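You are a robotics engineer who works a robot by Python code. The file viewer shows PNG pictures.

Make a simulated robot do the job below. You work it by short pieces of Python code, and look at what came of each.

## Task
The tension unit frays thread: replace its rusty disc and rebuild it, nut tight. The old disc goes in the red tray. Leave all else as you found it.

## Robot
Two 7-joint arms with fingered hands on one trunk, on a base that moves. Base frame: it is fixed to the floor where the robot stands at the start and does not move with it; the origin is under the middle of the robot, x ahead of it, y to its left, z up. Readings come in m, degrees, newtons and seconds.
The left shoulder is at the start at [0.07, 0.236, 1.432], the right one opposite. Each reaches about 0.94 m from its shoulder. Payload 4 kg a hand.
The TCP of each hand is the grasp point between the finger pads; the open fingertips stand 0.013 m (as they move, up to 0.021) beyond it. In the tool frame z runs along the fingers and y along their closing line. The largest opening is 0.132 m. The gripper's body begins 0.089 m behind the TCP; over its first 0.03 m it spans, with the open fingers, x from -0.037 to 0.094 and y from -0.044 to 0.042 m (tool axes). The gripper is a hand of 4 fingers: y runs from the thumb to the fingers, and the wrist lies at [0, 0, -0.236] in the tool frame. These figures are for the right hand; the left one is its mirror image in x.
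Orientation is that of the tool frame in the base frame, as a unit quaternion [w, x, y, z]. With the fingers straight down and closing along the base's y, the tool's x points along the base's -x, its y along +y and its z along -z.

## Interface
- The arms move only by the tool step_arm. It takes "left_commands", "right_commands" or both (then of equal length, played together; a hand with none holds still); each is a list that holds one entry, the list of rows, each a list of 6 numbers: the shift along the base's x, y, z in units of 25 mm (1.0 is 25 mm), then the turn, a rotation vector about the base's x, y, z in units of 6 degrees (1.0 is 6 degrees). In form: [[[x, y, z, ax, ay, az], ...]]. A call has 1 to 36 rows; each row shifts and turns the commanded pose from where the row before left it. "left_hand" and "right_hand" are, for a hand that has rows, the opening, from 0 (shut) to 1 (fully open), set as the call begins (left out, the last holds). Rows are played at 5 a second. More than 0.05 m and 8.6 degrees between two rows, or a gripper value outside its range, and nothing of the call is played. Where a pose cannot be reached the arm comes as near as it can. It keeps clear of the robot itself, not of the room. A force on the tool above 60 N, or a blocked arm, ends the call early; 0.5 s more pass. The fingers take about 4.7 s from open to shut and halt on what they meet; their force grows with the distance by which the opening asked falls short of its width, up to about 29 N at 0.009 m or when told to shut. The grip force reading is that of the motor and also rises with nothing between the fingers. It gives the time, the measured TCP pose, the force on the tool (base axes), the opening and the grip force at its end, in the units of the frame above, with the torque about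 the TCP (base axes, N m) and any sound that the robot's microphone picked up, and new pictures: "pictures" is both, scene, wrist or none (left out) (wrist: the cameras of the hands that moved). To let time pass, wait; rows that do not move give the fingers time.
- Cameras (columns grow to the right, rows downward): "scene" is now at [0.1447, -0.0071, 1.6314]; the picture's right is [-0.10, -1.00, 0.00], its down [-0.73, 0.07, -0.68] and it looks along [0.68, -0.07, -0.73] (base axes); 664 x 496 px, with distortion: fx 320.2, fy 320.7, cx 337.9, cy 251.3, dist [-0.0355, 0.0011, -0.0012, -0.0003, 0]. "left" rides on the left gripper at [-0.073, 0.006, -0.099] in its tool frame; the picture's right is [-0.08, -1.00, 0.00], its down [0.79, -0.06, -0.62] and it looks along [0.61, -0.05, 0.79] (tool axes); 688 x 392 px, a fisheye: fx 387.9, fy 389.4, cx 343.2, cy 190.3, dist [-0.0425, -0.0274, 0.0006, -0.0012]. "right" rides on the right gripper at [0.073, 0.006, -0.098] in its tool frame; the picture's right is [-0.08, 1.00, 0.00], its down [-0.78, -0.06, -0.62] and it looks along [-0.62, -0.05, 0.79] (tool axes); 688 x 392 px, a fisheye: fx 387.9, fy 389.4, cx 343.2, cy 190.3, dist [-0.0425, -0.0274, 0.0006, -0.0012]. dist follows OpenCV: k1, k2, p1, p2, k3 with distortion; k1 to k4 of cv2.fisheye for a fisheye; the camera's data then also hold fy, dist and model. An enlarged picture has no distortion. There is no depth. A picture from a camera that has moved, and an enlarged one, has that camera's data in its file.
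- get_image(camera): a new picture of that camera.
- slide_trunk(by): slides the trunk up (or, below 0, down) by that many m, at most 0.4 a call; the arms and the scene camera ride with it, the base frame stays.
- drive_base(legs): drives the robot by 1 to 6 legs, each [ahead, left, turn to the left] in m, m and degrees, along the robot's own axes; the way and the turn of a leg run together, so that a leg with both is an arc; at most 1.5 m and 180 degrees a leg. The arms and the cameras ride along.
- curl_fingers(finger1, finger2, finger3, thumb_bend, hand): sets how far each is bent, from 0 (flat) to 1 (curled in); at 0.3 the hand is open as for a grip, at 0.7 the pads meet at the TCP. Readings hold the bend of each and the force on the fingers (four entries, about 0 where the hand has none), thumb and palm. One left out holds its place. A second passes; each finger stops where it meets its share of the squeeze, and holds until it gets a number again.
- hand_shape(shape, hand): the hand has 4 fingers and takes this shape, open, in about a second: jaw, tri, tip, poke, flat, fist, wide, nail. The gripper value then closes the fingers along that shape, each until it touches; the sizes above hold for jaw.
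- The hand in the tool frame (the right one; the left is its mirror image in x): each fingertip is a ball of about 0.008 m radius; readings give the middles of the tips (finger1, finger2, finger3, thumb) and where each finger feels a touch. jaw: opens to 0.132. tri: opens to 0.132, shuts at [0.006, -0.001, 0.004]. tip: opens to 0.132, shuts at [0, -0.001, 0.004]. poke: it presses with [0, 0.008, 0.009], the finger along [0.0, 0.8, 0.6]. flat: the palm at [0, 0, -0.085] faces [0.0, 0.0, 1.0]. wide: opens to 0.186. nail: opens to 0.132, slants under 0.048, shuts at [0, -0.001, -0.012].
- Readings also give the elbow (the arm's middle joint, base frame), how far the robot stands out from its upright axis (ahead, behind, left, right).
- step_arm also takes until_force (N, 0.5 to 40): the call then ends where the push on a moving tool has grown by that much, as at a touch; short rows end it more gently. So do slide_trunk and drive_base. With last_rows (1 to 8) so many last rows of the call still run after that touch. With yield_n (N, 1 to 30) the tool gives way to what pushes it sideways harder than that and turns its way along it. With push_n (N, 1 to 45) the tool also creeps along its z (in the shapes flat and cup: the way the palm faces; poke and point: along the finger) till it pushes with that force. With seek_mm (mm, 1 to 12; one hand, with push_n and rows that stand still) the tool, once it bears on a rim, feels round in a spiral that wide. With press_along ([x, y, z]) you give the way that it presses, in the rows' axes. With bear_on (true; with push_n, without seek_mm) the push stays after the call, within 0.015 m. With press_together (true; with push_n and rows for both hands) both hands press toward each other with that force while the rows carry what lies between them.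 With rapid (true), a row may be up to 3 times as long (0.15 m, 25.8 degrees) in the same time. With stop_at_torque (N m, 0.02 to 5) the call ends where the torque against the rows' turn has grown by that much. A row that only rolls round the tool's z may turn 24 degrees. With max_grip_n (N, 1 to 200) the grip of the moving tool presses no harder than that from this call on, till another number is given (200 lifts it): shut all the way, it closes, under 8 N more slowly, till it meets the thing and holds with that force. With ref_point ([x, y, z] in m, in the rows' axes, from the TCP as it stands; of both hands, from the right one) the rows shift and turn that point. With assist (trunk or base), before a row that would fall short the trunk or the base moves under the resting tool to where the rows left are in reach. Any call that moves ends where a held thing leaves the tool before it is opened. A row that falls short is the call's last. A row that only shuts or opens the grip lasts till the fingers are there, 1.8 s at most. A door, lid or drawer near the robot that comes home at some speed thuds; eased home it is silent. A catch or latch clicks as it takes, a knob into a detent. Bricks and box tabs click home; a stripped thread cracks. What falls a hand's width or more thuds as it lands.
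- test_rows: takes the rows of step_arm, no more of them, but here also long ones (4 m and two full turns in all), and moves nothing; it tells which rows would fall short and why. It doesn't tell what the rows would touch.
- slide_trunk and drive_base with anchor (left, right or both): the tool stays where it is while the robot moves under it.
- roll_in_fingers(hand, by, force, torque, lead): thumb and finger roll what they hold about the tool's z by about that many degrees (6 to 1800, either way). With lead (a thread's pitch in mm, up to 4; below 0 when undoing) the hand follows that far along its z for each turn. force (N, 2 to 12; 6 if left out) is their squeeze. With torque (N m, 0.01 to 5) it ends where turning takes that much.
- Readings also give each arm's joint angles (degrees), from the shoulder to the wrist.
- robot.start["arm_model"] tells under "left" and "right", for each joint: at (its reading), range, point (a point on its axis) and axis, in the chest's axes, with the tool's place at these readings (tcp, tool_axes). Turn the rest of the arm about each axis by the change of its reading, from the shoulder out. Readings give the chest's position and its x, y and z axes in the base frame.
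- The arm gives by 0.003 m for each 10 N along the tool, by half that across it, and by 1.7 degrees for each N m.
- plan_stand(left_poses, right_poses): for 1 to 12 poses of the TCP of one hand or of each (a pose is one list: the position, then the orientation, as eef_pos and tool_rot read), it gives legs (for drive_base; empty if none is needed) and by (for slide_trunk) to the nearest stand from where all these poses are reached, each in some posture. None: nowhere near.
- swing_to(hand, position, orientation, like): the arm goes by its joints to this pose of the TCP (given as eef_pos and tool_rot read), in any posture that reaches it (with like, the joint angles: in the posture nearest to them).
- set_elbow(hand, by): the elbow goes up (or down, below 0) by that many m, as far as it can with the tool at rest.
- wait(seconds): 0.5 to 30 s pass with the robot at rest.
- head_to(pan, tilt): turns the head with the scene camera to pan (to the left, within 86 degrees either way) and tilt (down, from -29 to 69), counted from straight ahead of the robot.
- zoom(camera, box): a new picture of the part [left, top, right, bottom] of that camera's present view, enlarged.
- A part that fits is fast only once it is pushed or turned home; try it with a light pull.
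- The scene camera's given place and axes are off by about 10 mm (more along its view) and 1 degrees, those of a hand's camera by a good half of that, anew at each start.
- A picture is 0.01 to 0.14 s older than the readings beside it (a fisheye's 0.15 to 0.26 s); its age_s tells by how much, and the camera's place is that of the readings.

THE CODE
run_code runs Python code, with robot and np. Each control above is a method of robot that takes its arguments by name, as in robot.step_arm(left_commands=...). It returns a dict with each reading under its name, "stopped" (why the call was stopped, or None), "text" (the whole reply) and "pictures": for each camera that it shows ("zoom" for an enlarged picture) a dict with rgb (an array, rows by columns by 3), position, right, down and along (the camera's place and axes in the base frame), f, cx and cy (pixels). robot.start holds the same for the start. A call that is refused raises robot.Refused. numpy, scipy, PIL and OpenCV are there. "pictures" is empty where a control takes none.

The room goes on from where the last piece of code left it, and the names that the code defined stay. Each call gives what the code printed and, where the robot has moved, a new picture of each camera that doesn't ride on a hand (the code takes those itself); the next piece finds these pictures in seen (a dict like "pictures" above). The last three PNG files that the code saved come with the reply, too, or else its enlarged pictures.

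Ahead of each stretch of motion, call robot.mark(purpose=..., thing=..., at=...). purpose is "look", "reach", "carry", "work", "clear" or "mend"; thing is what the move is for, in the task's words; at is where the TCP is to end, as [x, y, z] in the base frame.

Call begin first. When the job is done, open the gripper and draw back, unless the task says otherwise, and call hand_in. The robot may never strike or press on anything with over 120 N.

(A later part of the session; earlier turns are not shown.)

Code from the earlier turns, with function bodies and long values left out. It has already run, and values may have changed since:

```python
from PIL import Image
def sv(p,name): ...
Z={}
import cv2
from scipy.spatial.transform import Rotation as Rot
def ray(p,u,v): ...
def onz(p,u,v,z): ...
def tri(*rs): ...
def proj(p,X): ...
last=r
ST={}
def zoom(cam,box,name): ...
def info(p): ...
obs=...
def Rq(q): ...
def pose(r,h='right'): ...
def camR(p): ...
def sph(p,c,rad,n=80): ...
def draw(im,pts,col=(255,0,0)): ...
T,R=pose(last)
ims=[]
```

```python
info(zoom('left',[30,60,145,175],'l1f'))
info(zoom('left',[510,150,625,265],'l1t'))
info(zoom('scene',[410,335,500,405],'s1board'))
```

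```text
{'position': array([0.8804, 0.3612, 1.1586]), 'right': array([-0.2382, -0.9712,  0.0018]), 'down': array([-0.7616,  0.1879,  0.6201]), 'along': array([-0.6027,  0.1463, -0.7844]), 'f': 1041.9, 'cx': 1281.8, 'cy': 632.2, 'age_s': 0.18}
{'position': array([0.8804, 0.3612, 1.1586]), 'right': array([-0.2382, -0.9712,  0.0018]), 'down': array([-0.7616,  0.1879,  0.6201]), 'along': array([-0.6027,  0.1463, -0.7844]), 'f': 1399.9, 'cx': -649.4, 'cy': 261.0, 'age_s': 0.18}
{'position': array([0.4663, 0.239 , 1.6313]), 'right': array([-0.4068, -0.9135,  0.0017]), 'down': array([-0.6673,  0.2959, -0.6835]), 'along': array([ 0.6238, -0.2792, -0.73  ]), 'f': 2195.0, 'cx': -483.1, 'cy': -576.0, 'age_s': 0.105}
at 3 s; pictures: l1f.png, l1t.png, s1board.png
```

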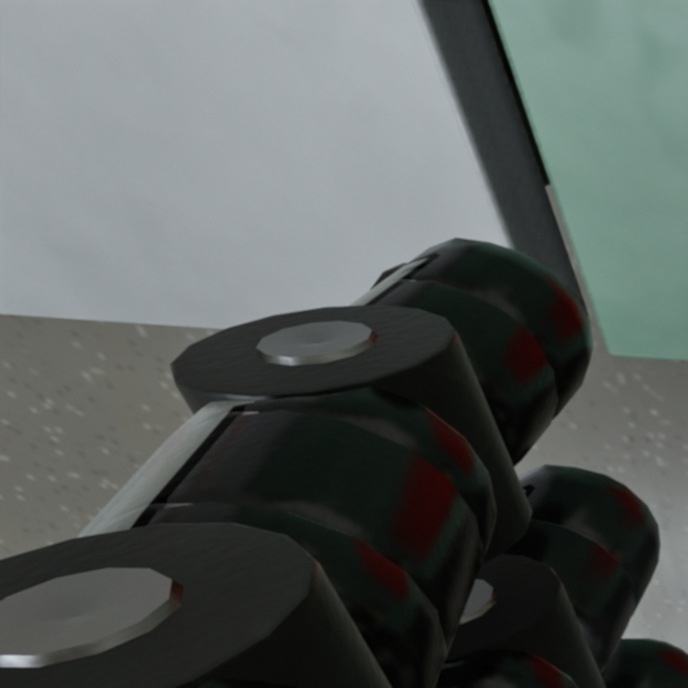

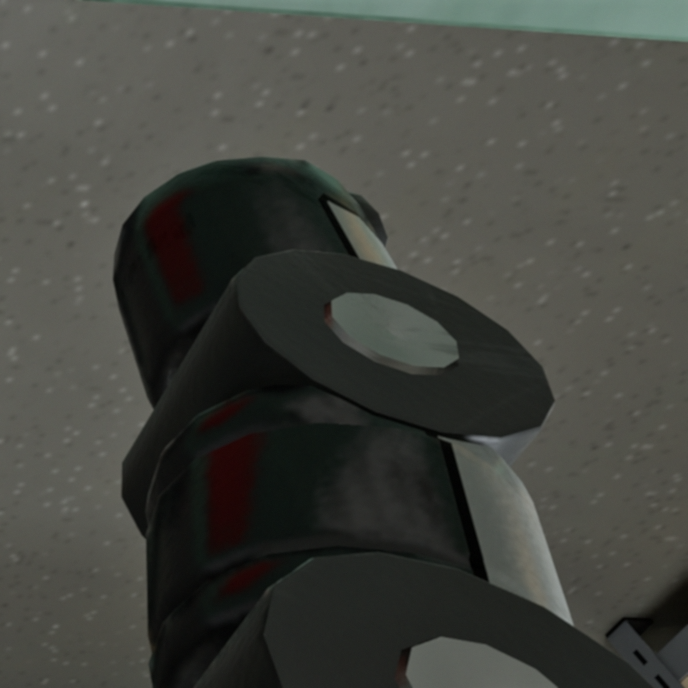

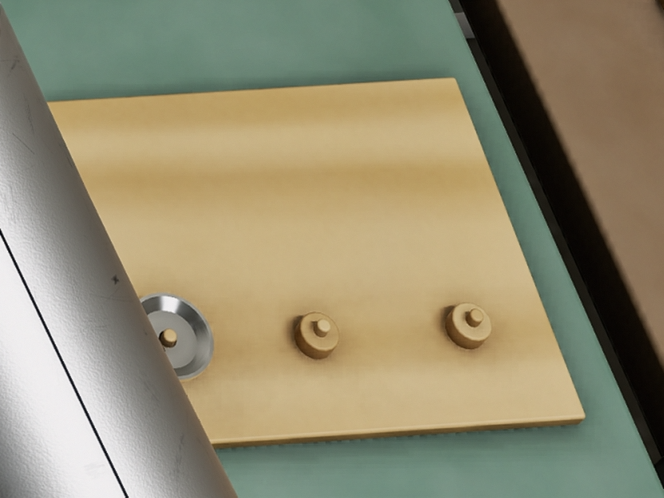

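```python
from scipy.optimize import least_squares
obs+=[('p1','r0board',558.5,365.5),('p2','r0board',423.5,341.5),('p3','r0board',281.5,313.5),('p4','r0board',131,284),
('p1','r0disc',576,388),('p2','r0disc',228,319),
('p1','r1board',542,583),('p2','r1board',456,589.5),('p3','r1board',371.5,594.5),('p4','r1board',289.5,599.5),
('p2','s1board',168.5,335),('p3','s1board',322,326),('p4','s1board',475,315.5),
('c1','r0board',656,301),('c1','r1board',583,518),('c3','r0board',53,173),('c3','r1board',220,542),('c3','s1board',584,418)]
cont={('r1t',3):[(305,196),(330,183),(370,179),(415,183),(450,195),(485,217),(505,245),(516,295)],
('r1f',0):[(155,290),(155,265),(165,240),(188,212),(215,194),(255,181),(295,177),(320,186)],
('r1f',1):[(96,520),(97,492),(105,468),(135,438),(170,424),(200,421)],
('r1f',2):[(50,672),(60,648),(85,626),(110,615)],
('l1t',3):[(113,275),(121,230),(142,198),(180,174),(220,160),(260,156),(305,160),(335,179)],
('l1f',0):[(430,248),(456,238),(490,242),(525,256),(558,279),(582,308),(593,340),(585,375)],
('l1f',1):[(522,477),(548,465),(580,467),(615,480),(645,505),(659,535),(657,565)],
('l1f',2):[(628,639),(660,641),(685,654)]}
TIPS=np.array([[0.0233,0.074,0.005],[0,0.074,0.005],[-0.0233,0.074,0.005],[0,-0.0756,0.004]])
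CAM={'r':0,'l':1,'s':2}
def key(n):
    import re; return re.match(r'[rls]\d+',n).group(0)
def nominal(h):
    ps=[];Rs=[];seenk=set()
    for n,p in Z.items():
        if n[0]==h[0] and key(n) not in seenk:
            seenk.add(key(n)); t_,R_=pose(ST.get(n,robot.start),h); ps.append(R_.T@(p['position']-t_)); Rs.append(R_.T@camR(p))
    return np.mean(ps,0),Rot.from_matrix(np.array(Rs)).mean().as_matrix()
def BA(extra=None,verbose=True):
    global SOL
    names=sorted({o[0] for o in obs}); keys=sorted({key(o[1]) for o in obs})
    nom={'r':nominal('right'),'l':nominal('left')}
    X0=[tri(*[ray(Z[o[1]],o[2],o[3]) for o in obs if o[0]==n])[0] for n in names]
    x0=np.r_[np.zeros(18),0.008,0.009,np.zeros(6),np.ravel(X0),np.zeros(6*len(keys))]
    def unpack(x):
        return x[:18].reshape(3,6),x[18:20],x[20:26],dict(zip(names,x[26:26+3*len(names)].reshape(-1,3))),dict(zip(keys,x[26+3*len(names):].reshape(-1,6)))
    def res(x,show=False):
        m,rad,od,P,N=unpack(x);out=[];cc={}
        for n,pic,u,v in obs:
            p=Z[pic];k=key(pic)
            if k not in cc:
                c=m[CAM[pic[0]]];Rc=camR(p)
                o=p['position']+Rc@c[:3]+N[k][:3];Rc=Rot.from_rotvec(N[k][3:]).as_matrix()@Rc@Rot.from_rotvec(c[3:]).as_matrix()
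                if k[1:]=='0':
                    Ro=Rot.from_rotvec(od[3:]).as_matrix();o=Ro@o+od[:3];Rc=Ro@Rc
                cc[k]=o,Rc
            o,Rc=cc[k]
            d=Rc.T@(P[n]-o);e=np.array([p['cx']+p['f']*d[0]/d[2]-u,p['cy']+p['f']*d[1]/d[2]-v]);out+=list(e/1.0)
            if show and np.abs(e).max()>1.5: print(n,pic,e)
        for (pic,i),pts in cont.items():
            p=Z[pic];c=m[CAM[pic[0]]];o,Rc=nom[pic[0]];o=o+Rc@c[:3];Rc=Rc@Rot.from_rotvec(c[3:]).as_matrix()
            tip=TIPS[i]*[1 if pic[0]=='r' else -1,1,1]
            for u,v in pts:
                d=Rc@np.array([(u-p['cx'])/p['f'],(v-p['cy'])/p['f'],1]);d/=np.linalg.norm(d)
                out.append((np.linalg.norm(np.cross(tip-o,d))-rad[int(i==3)])/0.0005)
        out+=list((m/np.array([[.004]*3+[.008]*3]*2+[[.008]*3+[.015]*3])).ravel())
        out+=list((rad-[0.008,0.009])/0.001)+list(od/[.005,.005,.0005,.001,.001,.008])
        for k in keys: out+=list(N[k]/np.array([.0003]*3+[.002]*3))
        zb=[P[n][2] for n in ['bNR','bFR','bFL','bNL']];out+=list((zb-np.mean(zb))/0.0001)
        zb=[P[n][2] for n in ['p1','p2','p3','p4']];out+=list((zb-np.mean(zb))/0.0002)
        out+=list((np.mean([P[n] for n in ['bNR','bFR','bFL','bNL']],0)-P['nut'])[:2]/0.0003)
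        if extra: out+=extra(P)
        return np.array(out)
    s=least_squares(res,x0,x_scale=0.001);res(s.x,True)
    m,rad,od,P,N=unpack(s.x);sd=np.sqrt(np.diag(np.linalg.inv(s.jac.T@s.jac)));ms,_,_,Ps,_=unpack(sd)
    SOL=dict(m=m,P=P,N=N,nom=nom)
    if verbose:
        print('cost',s.cost,len(s.fun)-len(s.x));print(m,ms,rad,od)
        for n in names: print(n,P[n],Ps[n])
        print(N)
BA()
```

```text
bNR l1unit [ 1.6924 -0.1788]
p1 r0board [-0.2042  2.9868]
cost 30.742364096495237 109
[[-0.0003  0.0008 -0.0084 -0.0094 -0.0087  0.0098]
 [-0.0002 -0.001   0.0127 -0.0004  0.0079  0.0008]
 [ 0.0006 -0.0085 -0.0161  0.0047  0.0028  0.0012]] [[0.0005 0.0005 0.0004 0.0027 0.0029 0.002 ]
 [0.0005 0.0005 0.0004 0.0034 0.003  0.0021]
 [0.0026 0.0027 0.0026 0.0033 0.0032 0.0025]] [0.008  0.0095] [ 0.0013  0.0001  0.0002 -0.0001 -0.0008  0.001 ]
bFL [0.8288 0.1593 0.7944] [0.0008 0.0006 0.0012]
bFR [0.7994 0.0686 0.7944] [0.0007 0.0006 0.0012]
bNL [0.776  0.1767 0.7944] [0.0007 0.0006 0.0012]
bNR [0.7466 0.0859 0.7944] [0.0007 0.0006 0.0012]
c1 [ 0.6526 -0.0196  0.7889] [0.0009 0.001  0.0014]
c3 [ 0.5658 -0.2509  0.7904] [0.0013 0.0019 0.0016]
nut [0.7878 0.1227 0.8872] [0.0006 0.0005 0.0009]
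p1 [ 0.672  -0.0634  0.8063] [0.0009 0.001  0.0013]
p2 [ 0.6515 -0.1192  0.8063] [0.0009 0.0013 0.0013]
p3 [ 0.6305 -0.1747  0.8063] [0.001  0.0015 0.0013]
p4 [ 0.6099 -0.2306  0.8063] [0.0012 0.0017 0.0013]
{'l1': array([-0.    , -0.    ,  0.    , -0.0013,  0.0004,  0.0002]), 'r0': array([ 0.    , -0.    ,  0.0001, -0.0004, -0.0012, -0.    ]), 'r1': array([ 0.    ,  0.    , -0.0002,  0.0006,  0.0006, -0.0004]), 's0': array([ 0.    ,  0.    , -0.    ,  0.0004, -0.0007,  0.0001]), 's1': array([-0.    , -0.    ,  0.    , -0.0002,  0.0007, -0.0001])}
at 3 s; pictures: none, as the robot has not moved
```

```python
def C(name,noise=True):
    p=dict(Z[name]);c=SOL['m'][CAM[name[0]]];Rc=camR(p);n=SOL['N'].get(key(name),np.zeros(6)) if noise else np.zeros(6)
    p['position']=p['position']+Rc@c[:3]+n[:3];Rc=Rot.from_rotvec(n[3:]).as_matrix()@Rc@Rot.from_rotvec(c[3:]).as_matrix()
    p['right'],p['down'],p['along']=Rc.T;return p
def circ(c,r,n=90,nrm=None):
    t=np.linspace(0,2*np.pi,n)[:,None]
    a,b=np.array([1.,0,0]),np.array([0,1.,0])
    if nrm is not None:
        nrm=np.array(nrm)/np.linalg.norm(nrm);a=np.cross(b,nrm);a/=np.linalg.norm(a);b=np.cross(nrm,a)
    return np.array(c)+r*(np.cos(t)*a+np.sin(t)*b)
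def over(name,circs,box=None,sc=2,g=0.6,cam=None):
    p=cam or C(name);im=(255*(np.array(p['rgb'])/255.)**g).astype('uint8')
    if box is None: box=[0,0,im.shape[1],im.shape[0]]
    im=cv2.resize(im[box[1]:box[3],box[0]:box[2]],None,fx=sc,fy=sc,interpolation=cv2.INTER_CUBIC)
    cols=[(255,0,0),(0,255,0),(0,255,255),(255,255,0),(255,0,255),(255,255,255)]
    for i,c in enumerate(circs): draw(im,(proj(p,circ(*c[:2],nrm=c[2] if len(c)>2 else None))-box[:2]+0.5)*sc-0.5,cols[i%6])
    return im
def hs(ims,name='a.png'):
    H=max(i.shape[0] for i in ims)
    Image.fromarray(np.hstack([np.pad(i,((0,H-i.shape[0]),(0,0),(0,0))) for i in ims])).save(name)
x,y,zt=SOL['P']['nut']
cs=[([x,y,zt],0.0137),([x,y,zt-0.016],0.0137),([x,y,0.8545],0.009),([x,y,0.849],0.0162),([x,y,0.840],0.0162)]
hs([over('l1unit',cs,[200,210,550,450]),over('s1unit',cs,[220,20,420,310],2.5),over('s0unit2',cs,[220,50,420,380],2.5)])
```

```text
at 3 s; pictures: a.png
```

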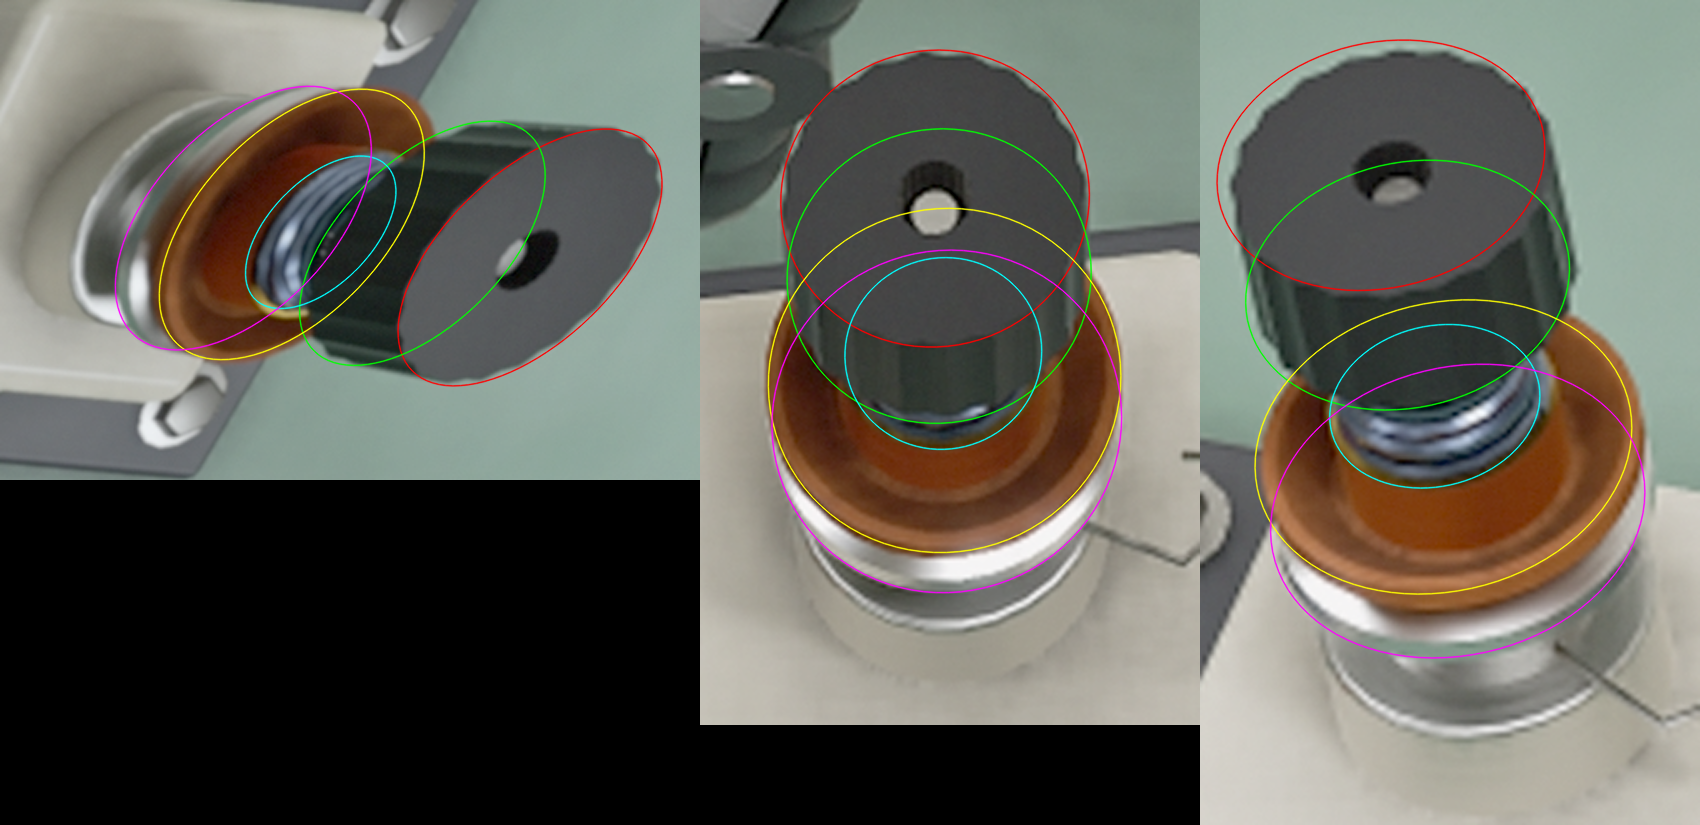

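```python
YAW=np.radians(-18.4)
def Rdown(yaw): return Rot.from_euler('z',yaw).as_matrix()@np.diag([-1.,1,-1])
R0=Rdown(YAW)
def brief(r,h='right'):
    print('t',r['time'],'stopped',r['stopped'])
    for k in ['eef_pos','tool_rot','wrist_force','wrist_torque','opening','grip_force','finger forces','fingertips','joint angles']: print(' ',k,r.get(h+'_'+k))
    for l in r['text'].split('\n'):
        if not l.startswith(('left_','right_','time','trunk','robot x','stands','chest','head')) or 'touch' in l: print('  >',l)
def path_rows(P0,wps,step=0.025,rv=None,n=None):
    pts=np.array([P0]+list(wps),float);s=np.r_[0,np.cumsum(np.linalg.norm(np.diff(pts,axis=0),axis=1))]
    rv=np.zeros(3) if rv is None else np.array(rv)
    if n is None: n=max(1,int(np.ceil(max(s[-1]/step*1.25,np.degrees(np.linalg.norm(rv))/6))))
    t=np.linspace(0,1,n+1);u=0.5*t+0.5*(3*t*t-2*t**3)
    Q=np.array([np.interp(u*s[-1],s,pts[:,i]) for i in range(3)]).T
    return np.hstack([np.diff(Q,axis=0)/0.025,np.diff(u)[:,None]*np.degrees(rv)/6]).tolist()
def arm(rows,h='right',op=None,**kw):
    global last
    a={h+'_commands':[rows]}
    if op is not None: a[h+'_hand']=float(np.clip(op/0.132,0,1))
    last=robot.step_arm(**a,**kw);return last
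def go(wps,h='right',R=None,op=None,step=0.025,n=None,pad=0,**kw):
    T,Rn=pose(last,h)
    rv=None if R is None else Rot.from_matrix(R@Rn.T).as_rotvec()
    return arm(path_rows(T,wps,step,rv,n)+[[0]*6]*pad,h,op,**kw)
def rel(d,h='right',n=1,op=None,pad=0,**kw):
    return arm([list(np.array(d)/0.025/n)+[0,0,0]]*n+[[0]*6]*pad,h,op,**kw)
POST=SOL['P']['nut'].copy()
robot.mark(purpose='reach',thing='nut',at=[POST[0],POST[1],0.8845])
last=robot.hand_shape(shape='tip',hand='right');brief(last)
r=go([[POST[0],POST[1],0.915]],op=0.046,n=12);brief(r)
p=robot.get_image(camera='right')['pictures']['right'];sv(p,'a.png')
zoom('right',[250,50,400,200],'r2nut');zoom('left',[540,0,680,60],'l2unit')
```

```text
t 4.2 stopped None
  eef_pos [0.7642, 0.0739, 0.9748]
  tool_rot [-0.001, 0.16, 0.987, 0.0]
  wrist_force [0.3, -0.3, 0.0]
  wrist_torque [0.02, 0.04, 0.0]
  opening 0.1321
  grip_force 0.1
  finger forces [0.0, 0.0, 0.1, 0.0, 0.1, 0.0]
  fingertips [[0.0231, 0.0994, -0.0089], [-0.0002, 0.074, 0.0048], [-0.0228, 0.0995, -0.0084], [-0.0001, -0.0761, 0.0042]]
  joint angles [9.6, -6.6, -18.2, 102.5, -8.1, -113.8, -63.6]
t 7.5 stopped None
  eef_pos [0.7868, 0.1228, 0.9155]
  tool_rot [-0.001, 0.16, 0.987, 0.0]
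  wrist_force [0.0, -0.1, 0.3]
  wrist_torque [0.01, 0.03, 0.01]
  opening 0.046
  grip_force 0.0
  finger forces [0.0, 0.1, 0.0, 0.1, 0.0, 0.0]
  fingertips [[0.0231, 0.1024, -0.0123], [0.0, 0.0311, 0.005], [-0.0224, 0.1033, -0.0126], [-0.0005, -0.0336, 0.005]]
  joint angles [11.5, -7.2, -24.8, 89.9, -7.3, -103.4, -57.2]
  > right joints allow a turn about the tool's z of: [290.0, -10.0]
at 8 s; pictures: scene, a.png, r2nut.png, l2unit.png
```

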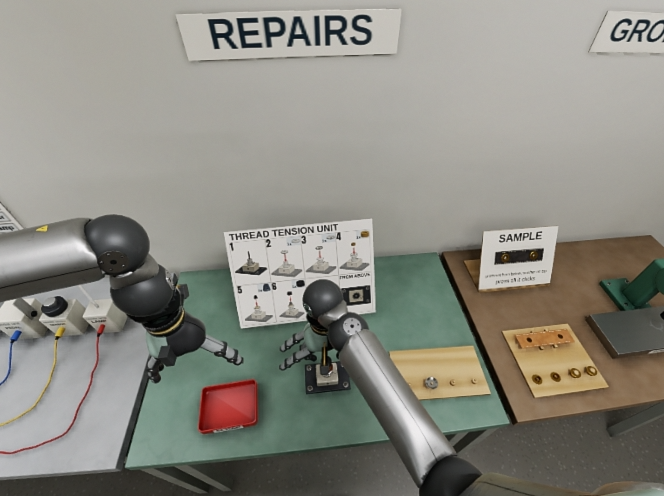

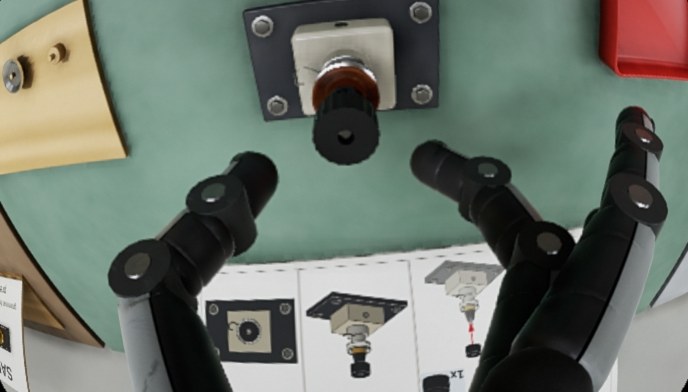

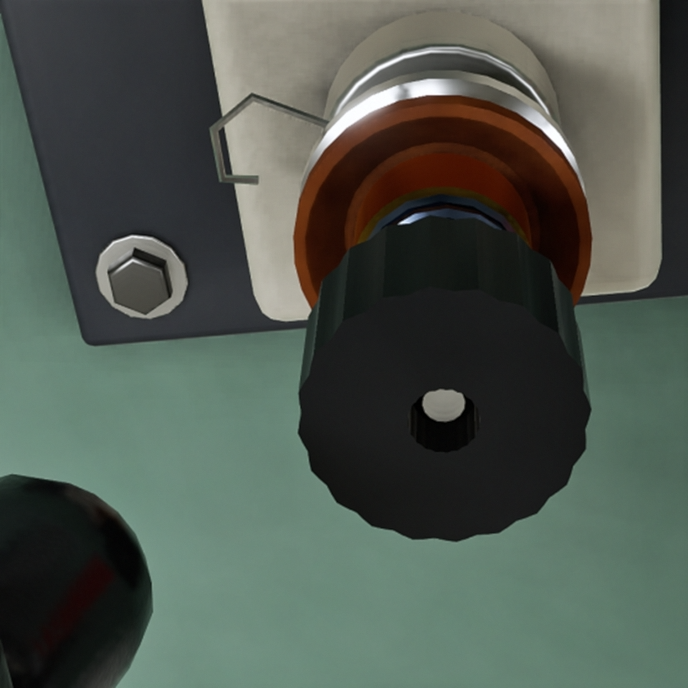

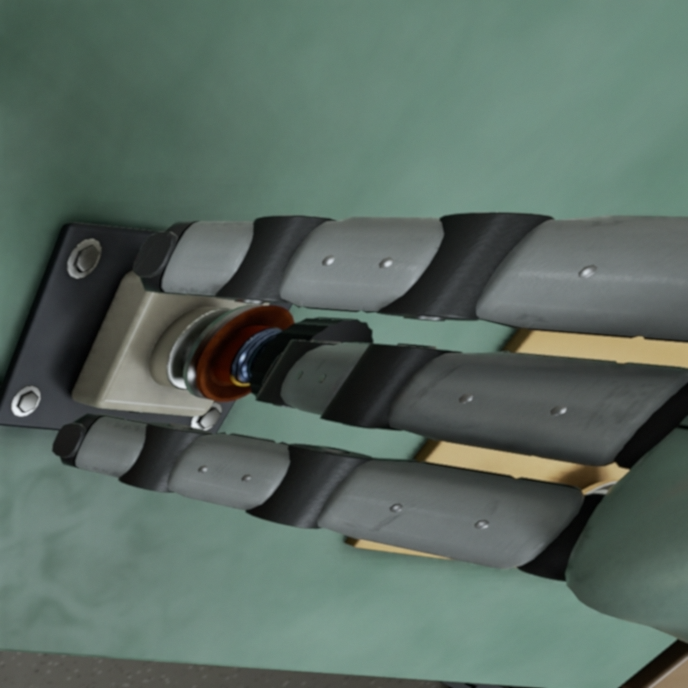

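```python
zoom('right',[235,0,450,130],'r2unit');zoom('right',[220,120,480,220],'r2tips');zoom('scene',[385,340,500,405],'s2board')
```

```text
at 8 s; pictures: r2unit.png, r2tips.png, s2board.png
```

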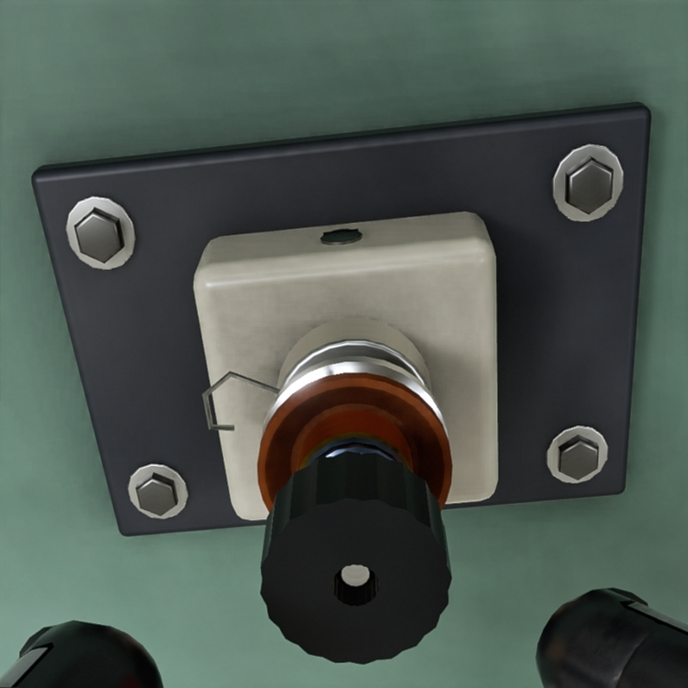

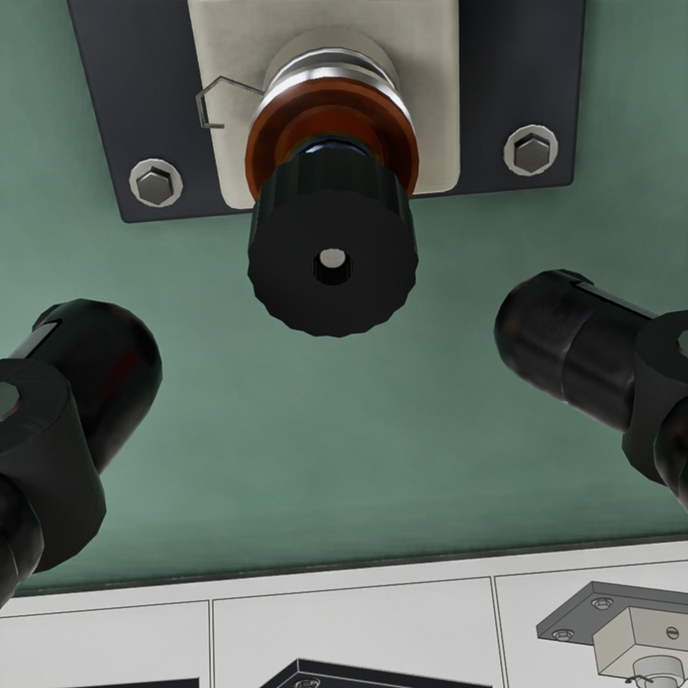

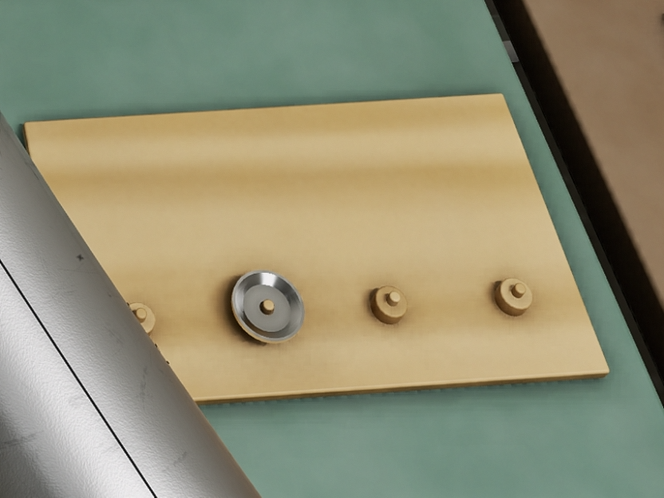

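```python
obs+=[('bNR','r2unit',97.5,236),('bFR','r2unit',156,497),('bFL','r2unit',579.5,459),('bNL','r2unit',591.5,185),('nut','r2unit',355.5,585),('nut','r2nut',445,420.5),
('post','r2nut',443.5,405),('post','r1unit',423.5,478.5),('post','s1unit',313.5,104.5),
('p1','s2board',139.5,312.5),('p2','s2board',268,305),('p3','s2board',394,297),('p4','s2board',520,289)]
BA()
T,R=pose(last);print(R.T@(SOL['P']['nut']-T))
p=C('r2tips',False);im=(255*(np.array(p['rgb'])/255.)**0.6).astype('uint8').copy()
for f,rad in zip(last['right_fingertips'],[.008,.008,.008,.0095]): draw(im,sph(p,T+R@np.array(f),rad))
hs([im])
for n in ['r0unit','r1unit','r2unit']:
    t_,R_=pose(ST.get(n,robot.start));p=Z[n];print(R_.T@(p['position']-t_),np.degrees(Rot.from_matrix(R_.T@camR(p)@SOL['nom']['r'][1].T).as_rotvec()))
```

```text
bNR l1unit [1.6512 0.0005]
p1 r0board [-0.1247  3.1242]
cost 35.24637588231057 132
[[ 0.0002  0.0007 -0.0087 -0.0095 -0.0094  0.0098]
 [-0.0001 -0.0008  0.0127  0.0007  0.0076  0.0007]
 [ 0.0009 -0.0083 -0.0164  0.0048  0.0027  0.0012]] [[0.0005 0.0004 0.0004 0.0024 0.0025 0.0019]
 [0.0005 0.0005 0.0004 0.0033 0.0029 0.002 ]
 [0.0024 0.0024 0.0025 0.003  0.003  0.0024]] [0.008  0.0095] [ 0.0016  0.0006  0.0002 -0.0002 -0.0009  0.0002]
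bFL [0.8291 0.1593 0.7946] [0.0007 0.0004 0.001 ]
bFR [0.7996 0.0687 0.7946] [0.0006 0.0005 0.001 ]
bNL [0.7763 0.1767 0.7946] [0.0006 0.0004 0.001 ]
bNR [0.7468 0.086  0.7946] [0.0005 0.0005 0.001 ]
c1 [ 0.6528 -0.0194  0.7891] [0.0008 0.0009 0.0013]
c3 [ 0.5657 -0.2506  0.7907] [0.0012 0.0017 0.0015]
nut [0.7879 0.1227 0.8874] [0.0005 0.0004 0.0008]
p1 [ 0.6723 -0.0632  0.8065] [0.0007 0.0009 0.0012]
p2 [ 0.6516 -0.119   0.8065] [0.0008 0.0012 0.0012]
p3 [ 0.6306 -0.1746  0.8065] [0.0009 0.0014 0.0012]
p4 [ 0.6098 -0.2305  0.8065] [0.0011 0.0016 0.0012]
post [0.7878 0.1227 0.8846] [0.0006 0.0004 0.0009]
{'l1': array([-0.    , -0.0001,  0.0001, -0.0014,  0.0003,  0.0001]), 'r0': array([-0.    , -0.    ,  0.0001, -0.0006, -0.0012, -0.0002]), 'r1': array([ 0.0002, -0.0001, -0.0002,  0.0002, -0.0002, -0.0008]), 'r2': array([-0.0001,  0.0002,  0.0001,  0.0007,  0.0009,  0.0005]), 's0': array([ 0.    ,  0.    , -0.    ,  0.0004, -0.0009,  0.0003]), 's1': array([-0.    ,  0.    ,  0.0001,  0.0001,  0.    , -0.0007]), 's2': array([-0.    , -0.    , -0.    , -0.0002,  0.0008,  0.0004])}
[-0.0011  0.0003  0.0281]
[ 0.073   0.0074 -0.0973] [-0.1944  0.0141  0.0184]
[ 0.0736  0.0059 -0.0977] [ 0.1484  0.0372 -0.0499]
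[ 0.0729  0.0057 -0.0968] [ 0.046  -0.0513  0.0316]
at 8 s; pictures: a.png
```

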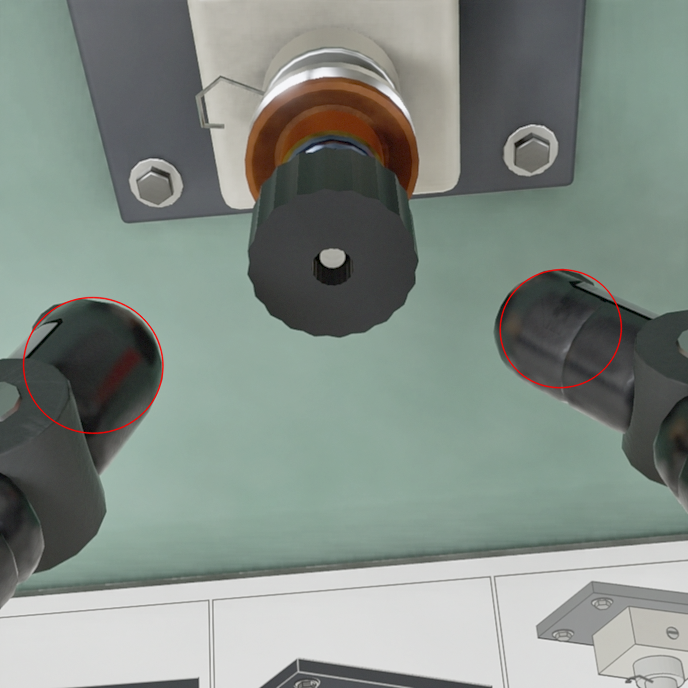

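```python
POST=SOL['P']['post'].copy();YT=R0[:,1];XT=R0[:,0]
G=np.array([POST[0],POST[1],0.8850])+0.0006*YT
r=go([G],op=0.036,n=4);brief(r)
zoom('right',[270,110,410,250],'r3nut')
def toolcam(name):
    # camera in the tool frame
    p=dict(Z[name]);c=SOL['m'][CAM[name[0]]];o,Rc=SOL['nom'][name[0]]
    p['position']=o+Rc@c[:3];Rc=Rc@Rot.from_rotvec(c[3:]).as_matrix();p['right'],p['down'],p['along']=Rc.T;return p
hs([over('r3nut',[([0,-0.0006,-0.0024],0.0137),([0,-0.0006,-0.0024],0.003)],sc=1,cam=toolcam('r3nut'))])
```

```text
t 8.7 stopped None
  eef_pos [0.7868, 0.1226, 0.8859]
  tool_rot [-0.001, 0.16, 0.987, 0.0]
  wrist_force [0.0, 0.3, -1.2]
  wrist_torque [-0.01, 0.02, 0.02]
  opening 0.0367
  grip_force 0.1
  finger forces [0.1, 0.0, 0.0, 0.0, 0.1, 0.0]
  fingertips [[0.0228, 0.1015, -0.0108], [0.0002, 0.026, 0.0043], [-0.0232, 0.1008, -0.0105], [-0.0007, -0.0267, 0.0033]]
  joint angles [11.4, -6.6, -25.1, 85.5, -7.4, -98.7, -56.8]
  > right joints allow a turn about the tool's z of: [290.0, -30.0]
at 9 s; pictures: scene, r3nut.png, a.png
```

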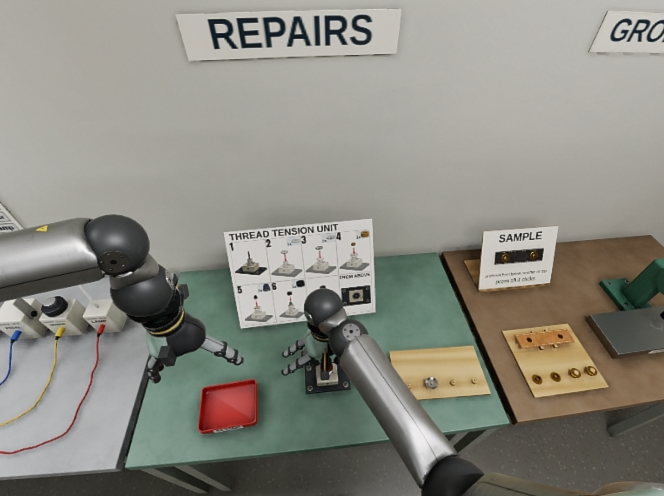

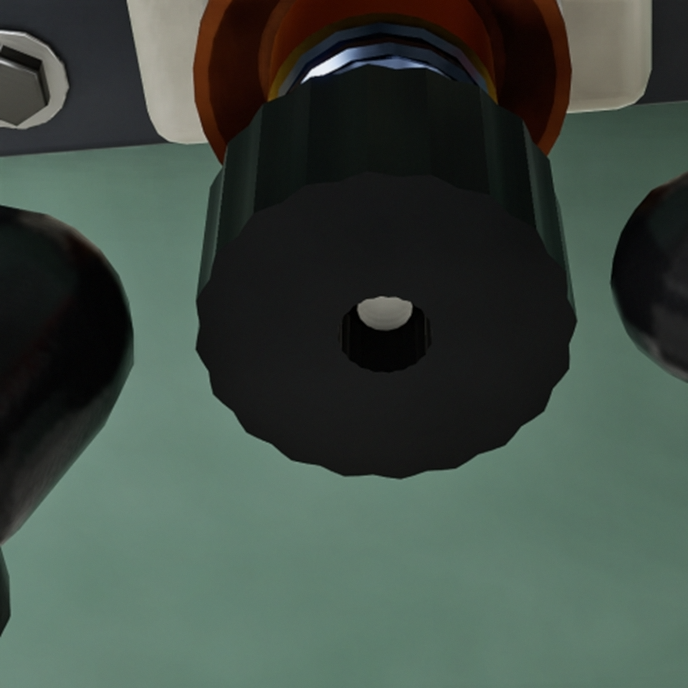

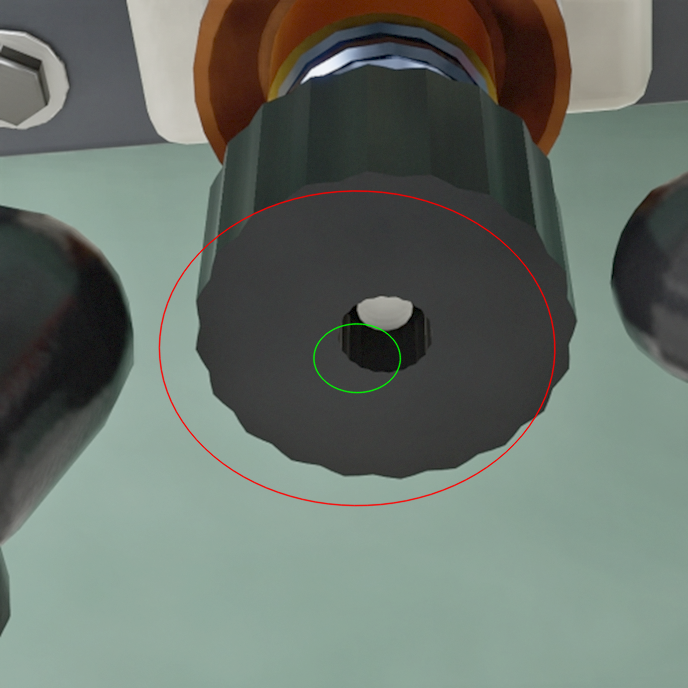

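```python
r=robot.get_image(camera='right');print(r.keys(),r['text'])
info(Z['r3nut'])
info(zoom('right',[270,110,410,250],'r4nut'))
hs([over('r4nut',[([0,-0.0006,-0.0024],0.0137),([0,-0.0006,-0.0024],0.003)],sc=1,cam=toolcam('r4nut')),over('r4nut',[(SOL['P']['nut'],0.0133),(SOL['P']['nut'],0.003)],sc=1)])
```

```text
dict_keys(['stopped', 'text', 'taken', 'pictures']) taken
{'position': array([0.7194, 0.1515, 0.9827]), 'right': array([ 0.3872,  0.922 , -0.0016]), 'down': array([ 0.7274, -0.3044,  0.6149]), 'along': array([ 0.5664, -0.2393, -0.7886]), 'f': 1853.1, 'cx': 360.0, 'cy': 395.6, 'age_s': 0.175}
{'position': array([0.7194, 0.1515, 0.9827]), 'right': array([ 0.3872,  0.922 , -0.0016]), 'down': array([ 0.7274, -0.3044,  0.6149]), 'along': array([ 0.5664, -0.2393, -0.7886]), 'f': 1853.1, 'cx': 360.0, 'cy': 395.6, 'age_s': 0.175}
at 9 s; pictures: r4nut.png, a.png
```

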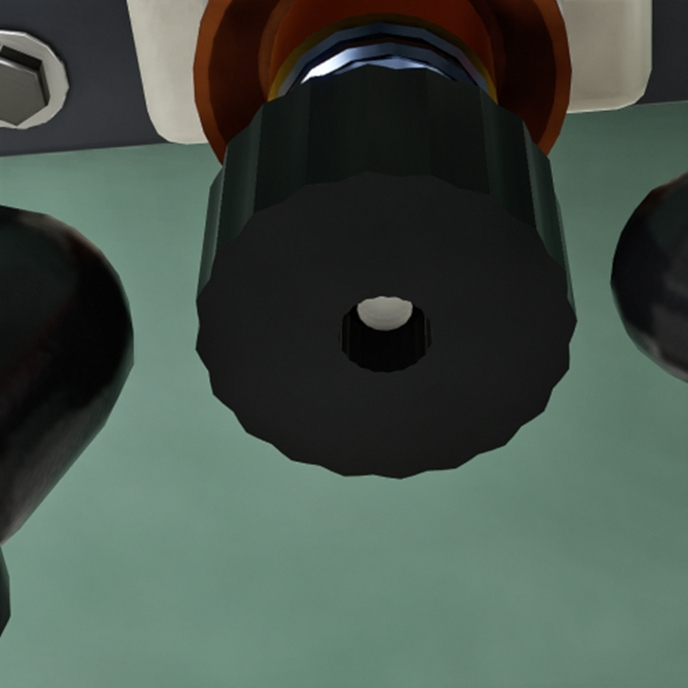

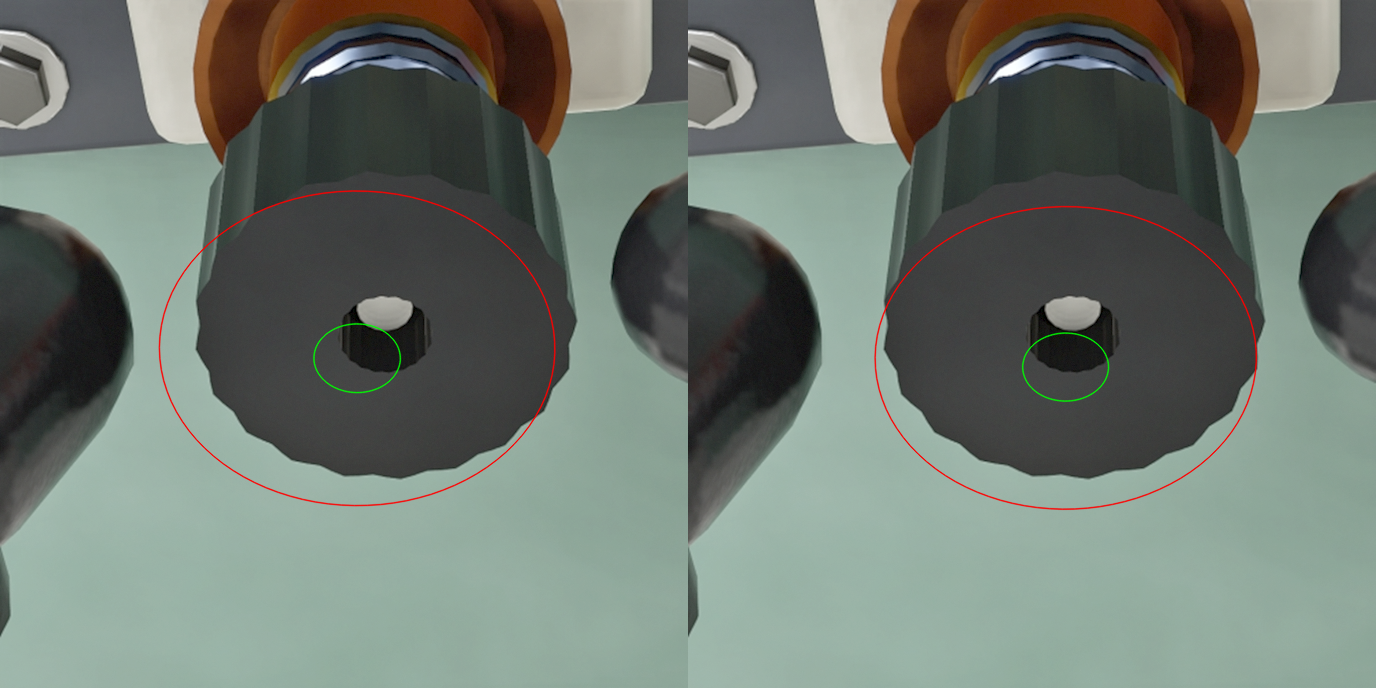

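```python
del Z['r3nut'],Z['r4nut']
last=robot.wait(seconds=0.5);brief(last)
info(zoom('right',[270,110,410,250],'r4nut'))
zoom('right',[220,15,460,255],'r4unit')
hs([over('r4nut',[([0,-0.0006,-0.0024],0.0137),([0,-0.0006,-0.0024],0.003)],sc=1,cam=toolcam('r4nut')),over('r4nut',[(SOL['P']['nut'],0.0133),(SOL['P']['nut'],0.003)],sc=1)])
```

```text
t 9.2 stopped None
  eef_pos [0.7866, 0.1225, 0.886]
  tool_rot [-0.001, 0.16, 0.987, 0.0]
  wrist_force [0.1, -0.1, -0.1]
  wrist_torque [-0.01, 0.01, 0.0]
  opening 0.0367
  grip_force 0.0
  finger forces [0.0, 0.1, 0.1, 0.0, 0.1, 0.0]
  fingertips [[0.0228, 0.1015, -0.0108], [0.0002, 0.026, 0.0043], [-0.0232, 0.1008, -0.0105], [-0.0007, -0.0267, 0.0033]]
  joint angles [11.4, -6.6, -25.1, 85.6, -7.4, -98.7, -56.8]
{'position': array([0.7192, 0.1514, 0.9828]), 'right': array([ 0.3873,  0.922 , -0.0014]), 'down': array([ 0.7272, -0.3045,  0.6151]), 'along': array([ 0.5667, -0.2393, -0.7884]), 'f': 1853.1, 'cx': 360.0, 'cy': 395.6, 'age_s': 0.185}
at 9 s; pictures: scene, r4nut.png, r4unit.png, a.png
```

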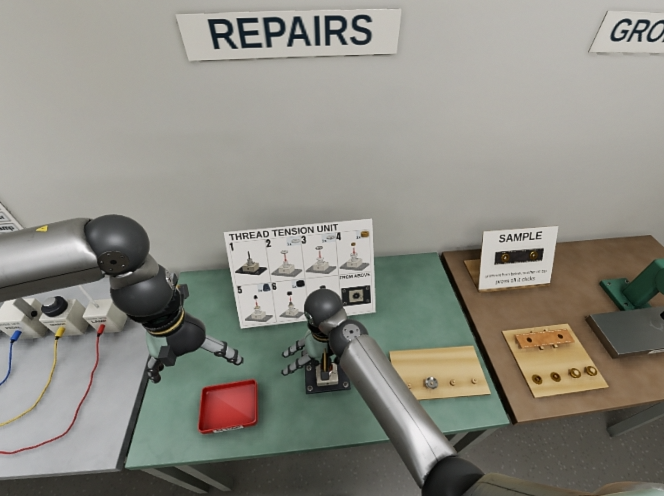

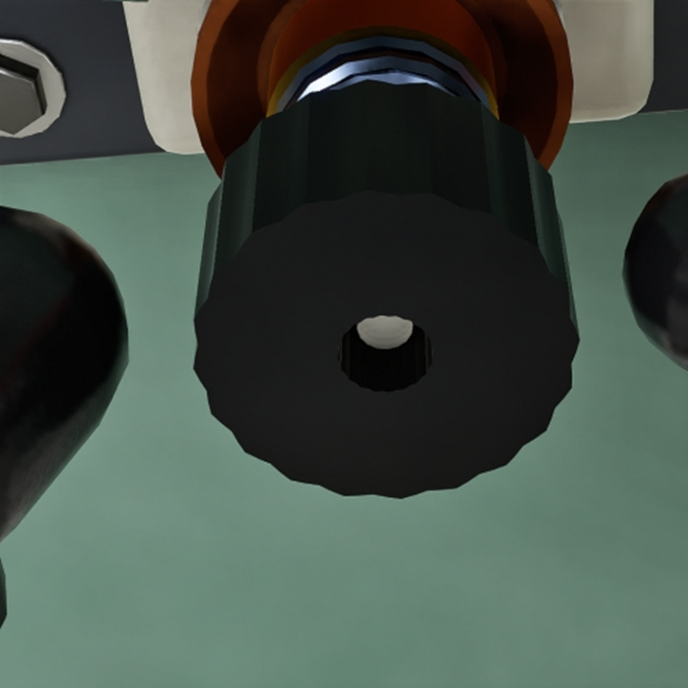

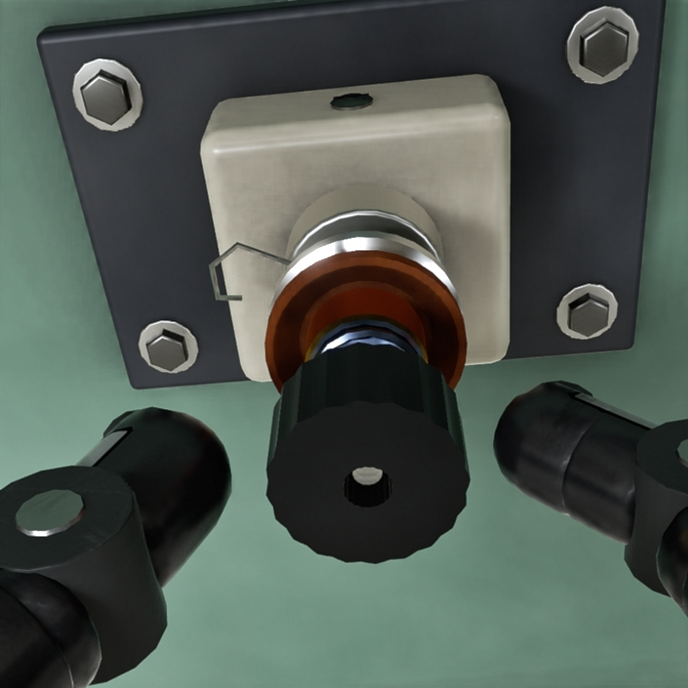

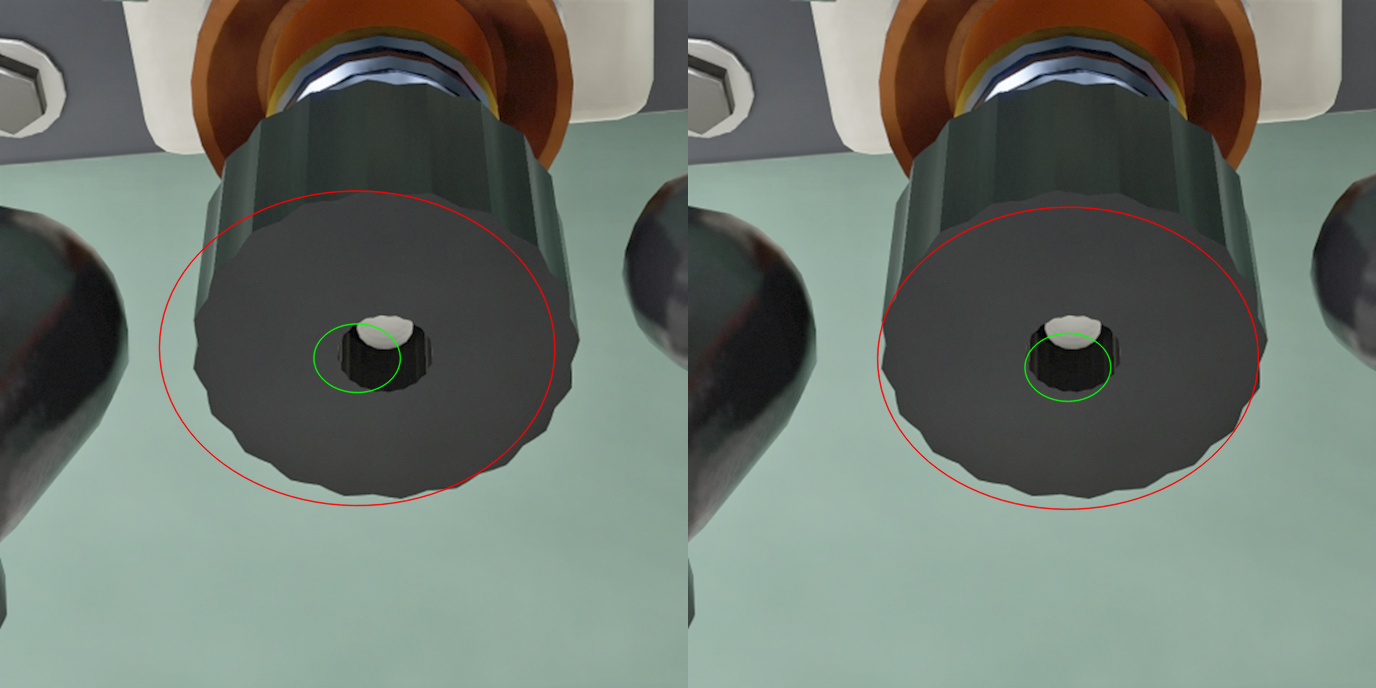

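```python
obs+=[('bNR','r4unit',105,99),('bFR','r4unit',166,353),('bFL','r4unit',590,317.5),('bNL','r4unit',606,47.5),('nut','r4unit',367,486.5),('nut','r4nut',385,353.5)]
BA()
def vpose(name):
    a,b=C(name),toolcam(name);R=camR(a)@camR(b).T;return a['position']-R@b['position'],R
T,R=vpose('r4unit');print(T,R, R.T@(SOL['P']['nut']-T))
def ball(name,pts,rad):
    p=toolcam(name)
    f=lambda c:[np.linalg.norm(np.cross(c-o,d))-rad for o,d in [ray(p,*q) for q in pts]]+[(c[0])*3]
    return least_squares(f,onz(p,*np.mean(pts,0),0.004),x_scale=.001).x
print(ball('r4unit',[(152,408),(190,417),(215,437),(231,470),(227,502)],.0095),ball('r4unit',[(546,382),(515,397),(498,418),(494,445),(503,472)],.008))
```

```text
bNR l1unit [1.6932 0.1213]
p1 r0board [-0.1245  3.138 ]
cost 38.5108870488823 144
[[ 0.0003  0.001  -0.0088 -0.0086 -0.0098  0.0096]
 [-0.0001 -0.0009  0.0127  0.0001  0.0073  0.0004]
 [ 0.001  -0.0091 -0.0173  0.0041  0.0025  0.0013]] [[0.0004 0.0004 0.0004 0.0023 0.0023 0.0018]
 [0.0005 0.0005 0.0004 0.0032 0.0029 0.002 ]
 [0.0023 0.0023 0.0024 0.003  0.0029 0.0024]] [0.008  0.0095] [ 0.0011  0.0006  0.0002 -0.0002 -0.0009  0.0002]
bFL [0.8291 0.1596 0.7941] [0.0006 0.0004 0.0009]
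bFR [0.7995 0.0688 0.7941] [0.0005 0.0005 0.0009]
bNL [0.7762 0.177  0.7941] [0.0005 0.0004 0.0009]
bNR [0.7467 0.0862 0.7941] [0.0005 0.0005 0.0009]
c1 [ 0.6524 -0.0193  0.7888] [0.0007 0.0008 0.0013]
c3 [ 0.5653 -0.2509  0.7905] [0.0011 0.0017 0.0014]
nut [0.7879 0.123  0.887 ] [0.0004 0.0003 0.0007]
p1 [ 0.672  -0.0632  0.8062] [0.0007 0.0009 0.0011]
p2 [ 0.6513 -0.1191  0.8062] [0.0008 0.0011 0.0011]
p3 [ 0.6302 -0.1747  0.8062] [0.0009 0.0013 0.0011]
p4 [ 0.6094 -0.2307  0.8062] [0.001  0.0015 0.0011]
post [0.7878 0.1229 0.8843] [0.0005 0.0003 0.0009]
{'l1': array([-0.    ,  0.    ,  0.    , -0.0009,  0.0002,  0.0001]), 'r0': array([-0.    , -0.    ,  0.0001, -0.0005, -0.0013, -0.0001]), 'r1': array([ 0.0001, -0.0001, -0.0003,  0.0006,  0.0001, -0.0007]), 'r2': array([-0.0003,  0.0003, -0.0002,  0.0013,  0.0011,  0.0007]), 'r4': array([ 0.0002, -0.0002,  0.0003, -0.0016, -0.0003, -0.0004]), 's0': array([ 0.    ,  0.    , -0.    ,  0.0004, -0.001 ,  0.0002]), 's1': array([ 0.    ,  0.    ,  0.0001,  0.0001,  0.0001, -0.0007]), 's2': array([-0.    , -0.    , -0.    , -0.0002,  0.0009,  0.0005])}
[0.7867 0.122  0.8859] [[-0.9487  0.3163 -0.0019]
 [ 0.3162  0.9487 -0.0014]
 [ 0.0014 -0.0019 -1.    ]] [-0.0008  0.0013 -0.001 ]
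[ 0.    -0.027  0.003] [-0.      0.0268  0.0053]
at 9 s; pictures: none, as the robot has not moved
```

```python
rel(R0@np.array([-0.0008,0.0012,0.001]),op=0.031)
robot.mark(purpose='work',thing='nut (unscrew)',at=[POST[0],POST[1],0.897])
last=robot.roll_in_fingers(hand='right',by=-360,lead=-1.5,force=8);brief(last)
zoom('right',[220,15,460,255],'r5unit');zoom('left',[540,0,680,60],'l5unit')
```

```text
t 38.4 stopped None
  eef_pos [0.7887, 0.1234, 0.8842]
  tool_rot [-0.007, 0.157, 0.988, -0.003]
  wrist_force [0.0, 0.1, 0.8]
  wrist_torque [0.0, 0.02, -0.02]
  opening 0.0342
  grip_force 0.1
  finger forces [0.1, 0.1, 0.1, 0.1, 0.0, 0.0]
  fingertips [[0.0231, 0.1014, -0.012], [-0.0008, 0.0244, 0.007], [-0.0233, 0.0956, -0.0069], [0.0, -0.0267, 0.0036]]
  joint angles [12.1, -7.9, -22.1, 84.0, -17.9, -99.2, -49.3]
  > fingers rolled: -360.0
  > strokes: 3
at 38 s; pictures: scene, r5unit.png, l5unit.png
```

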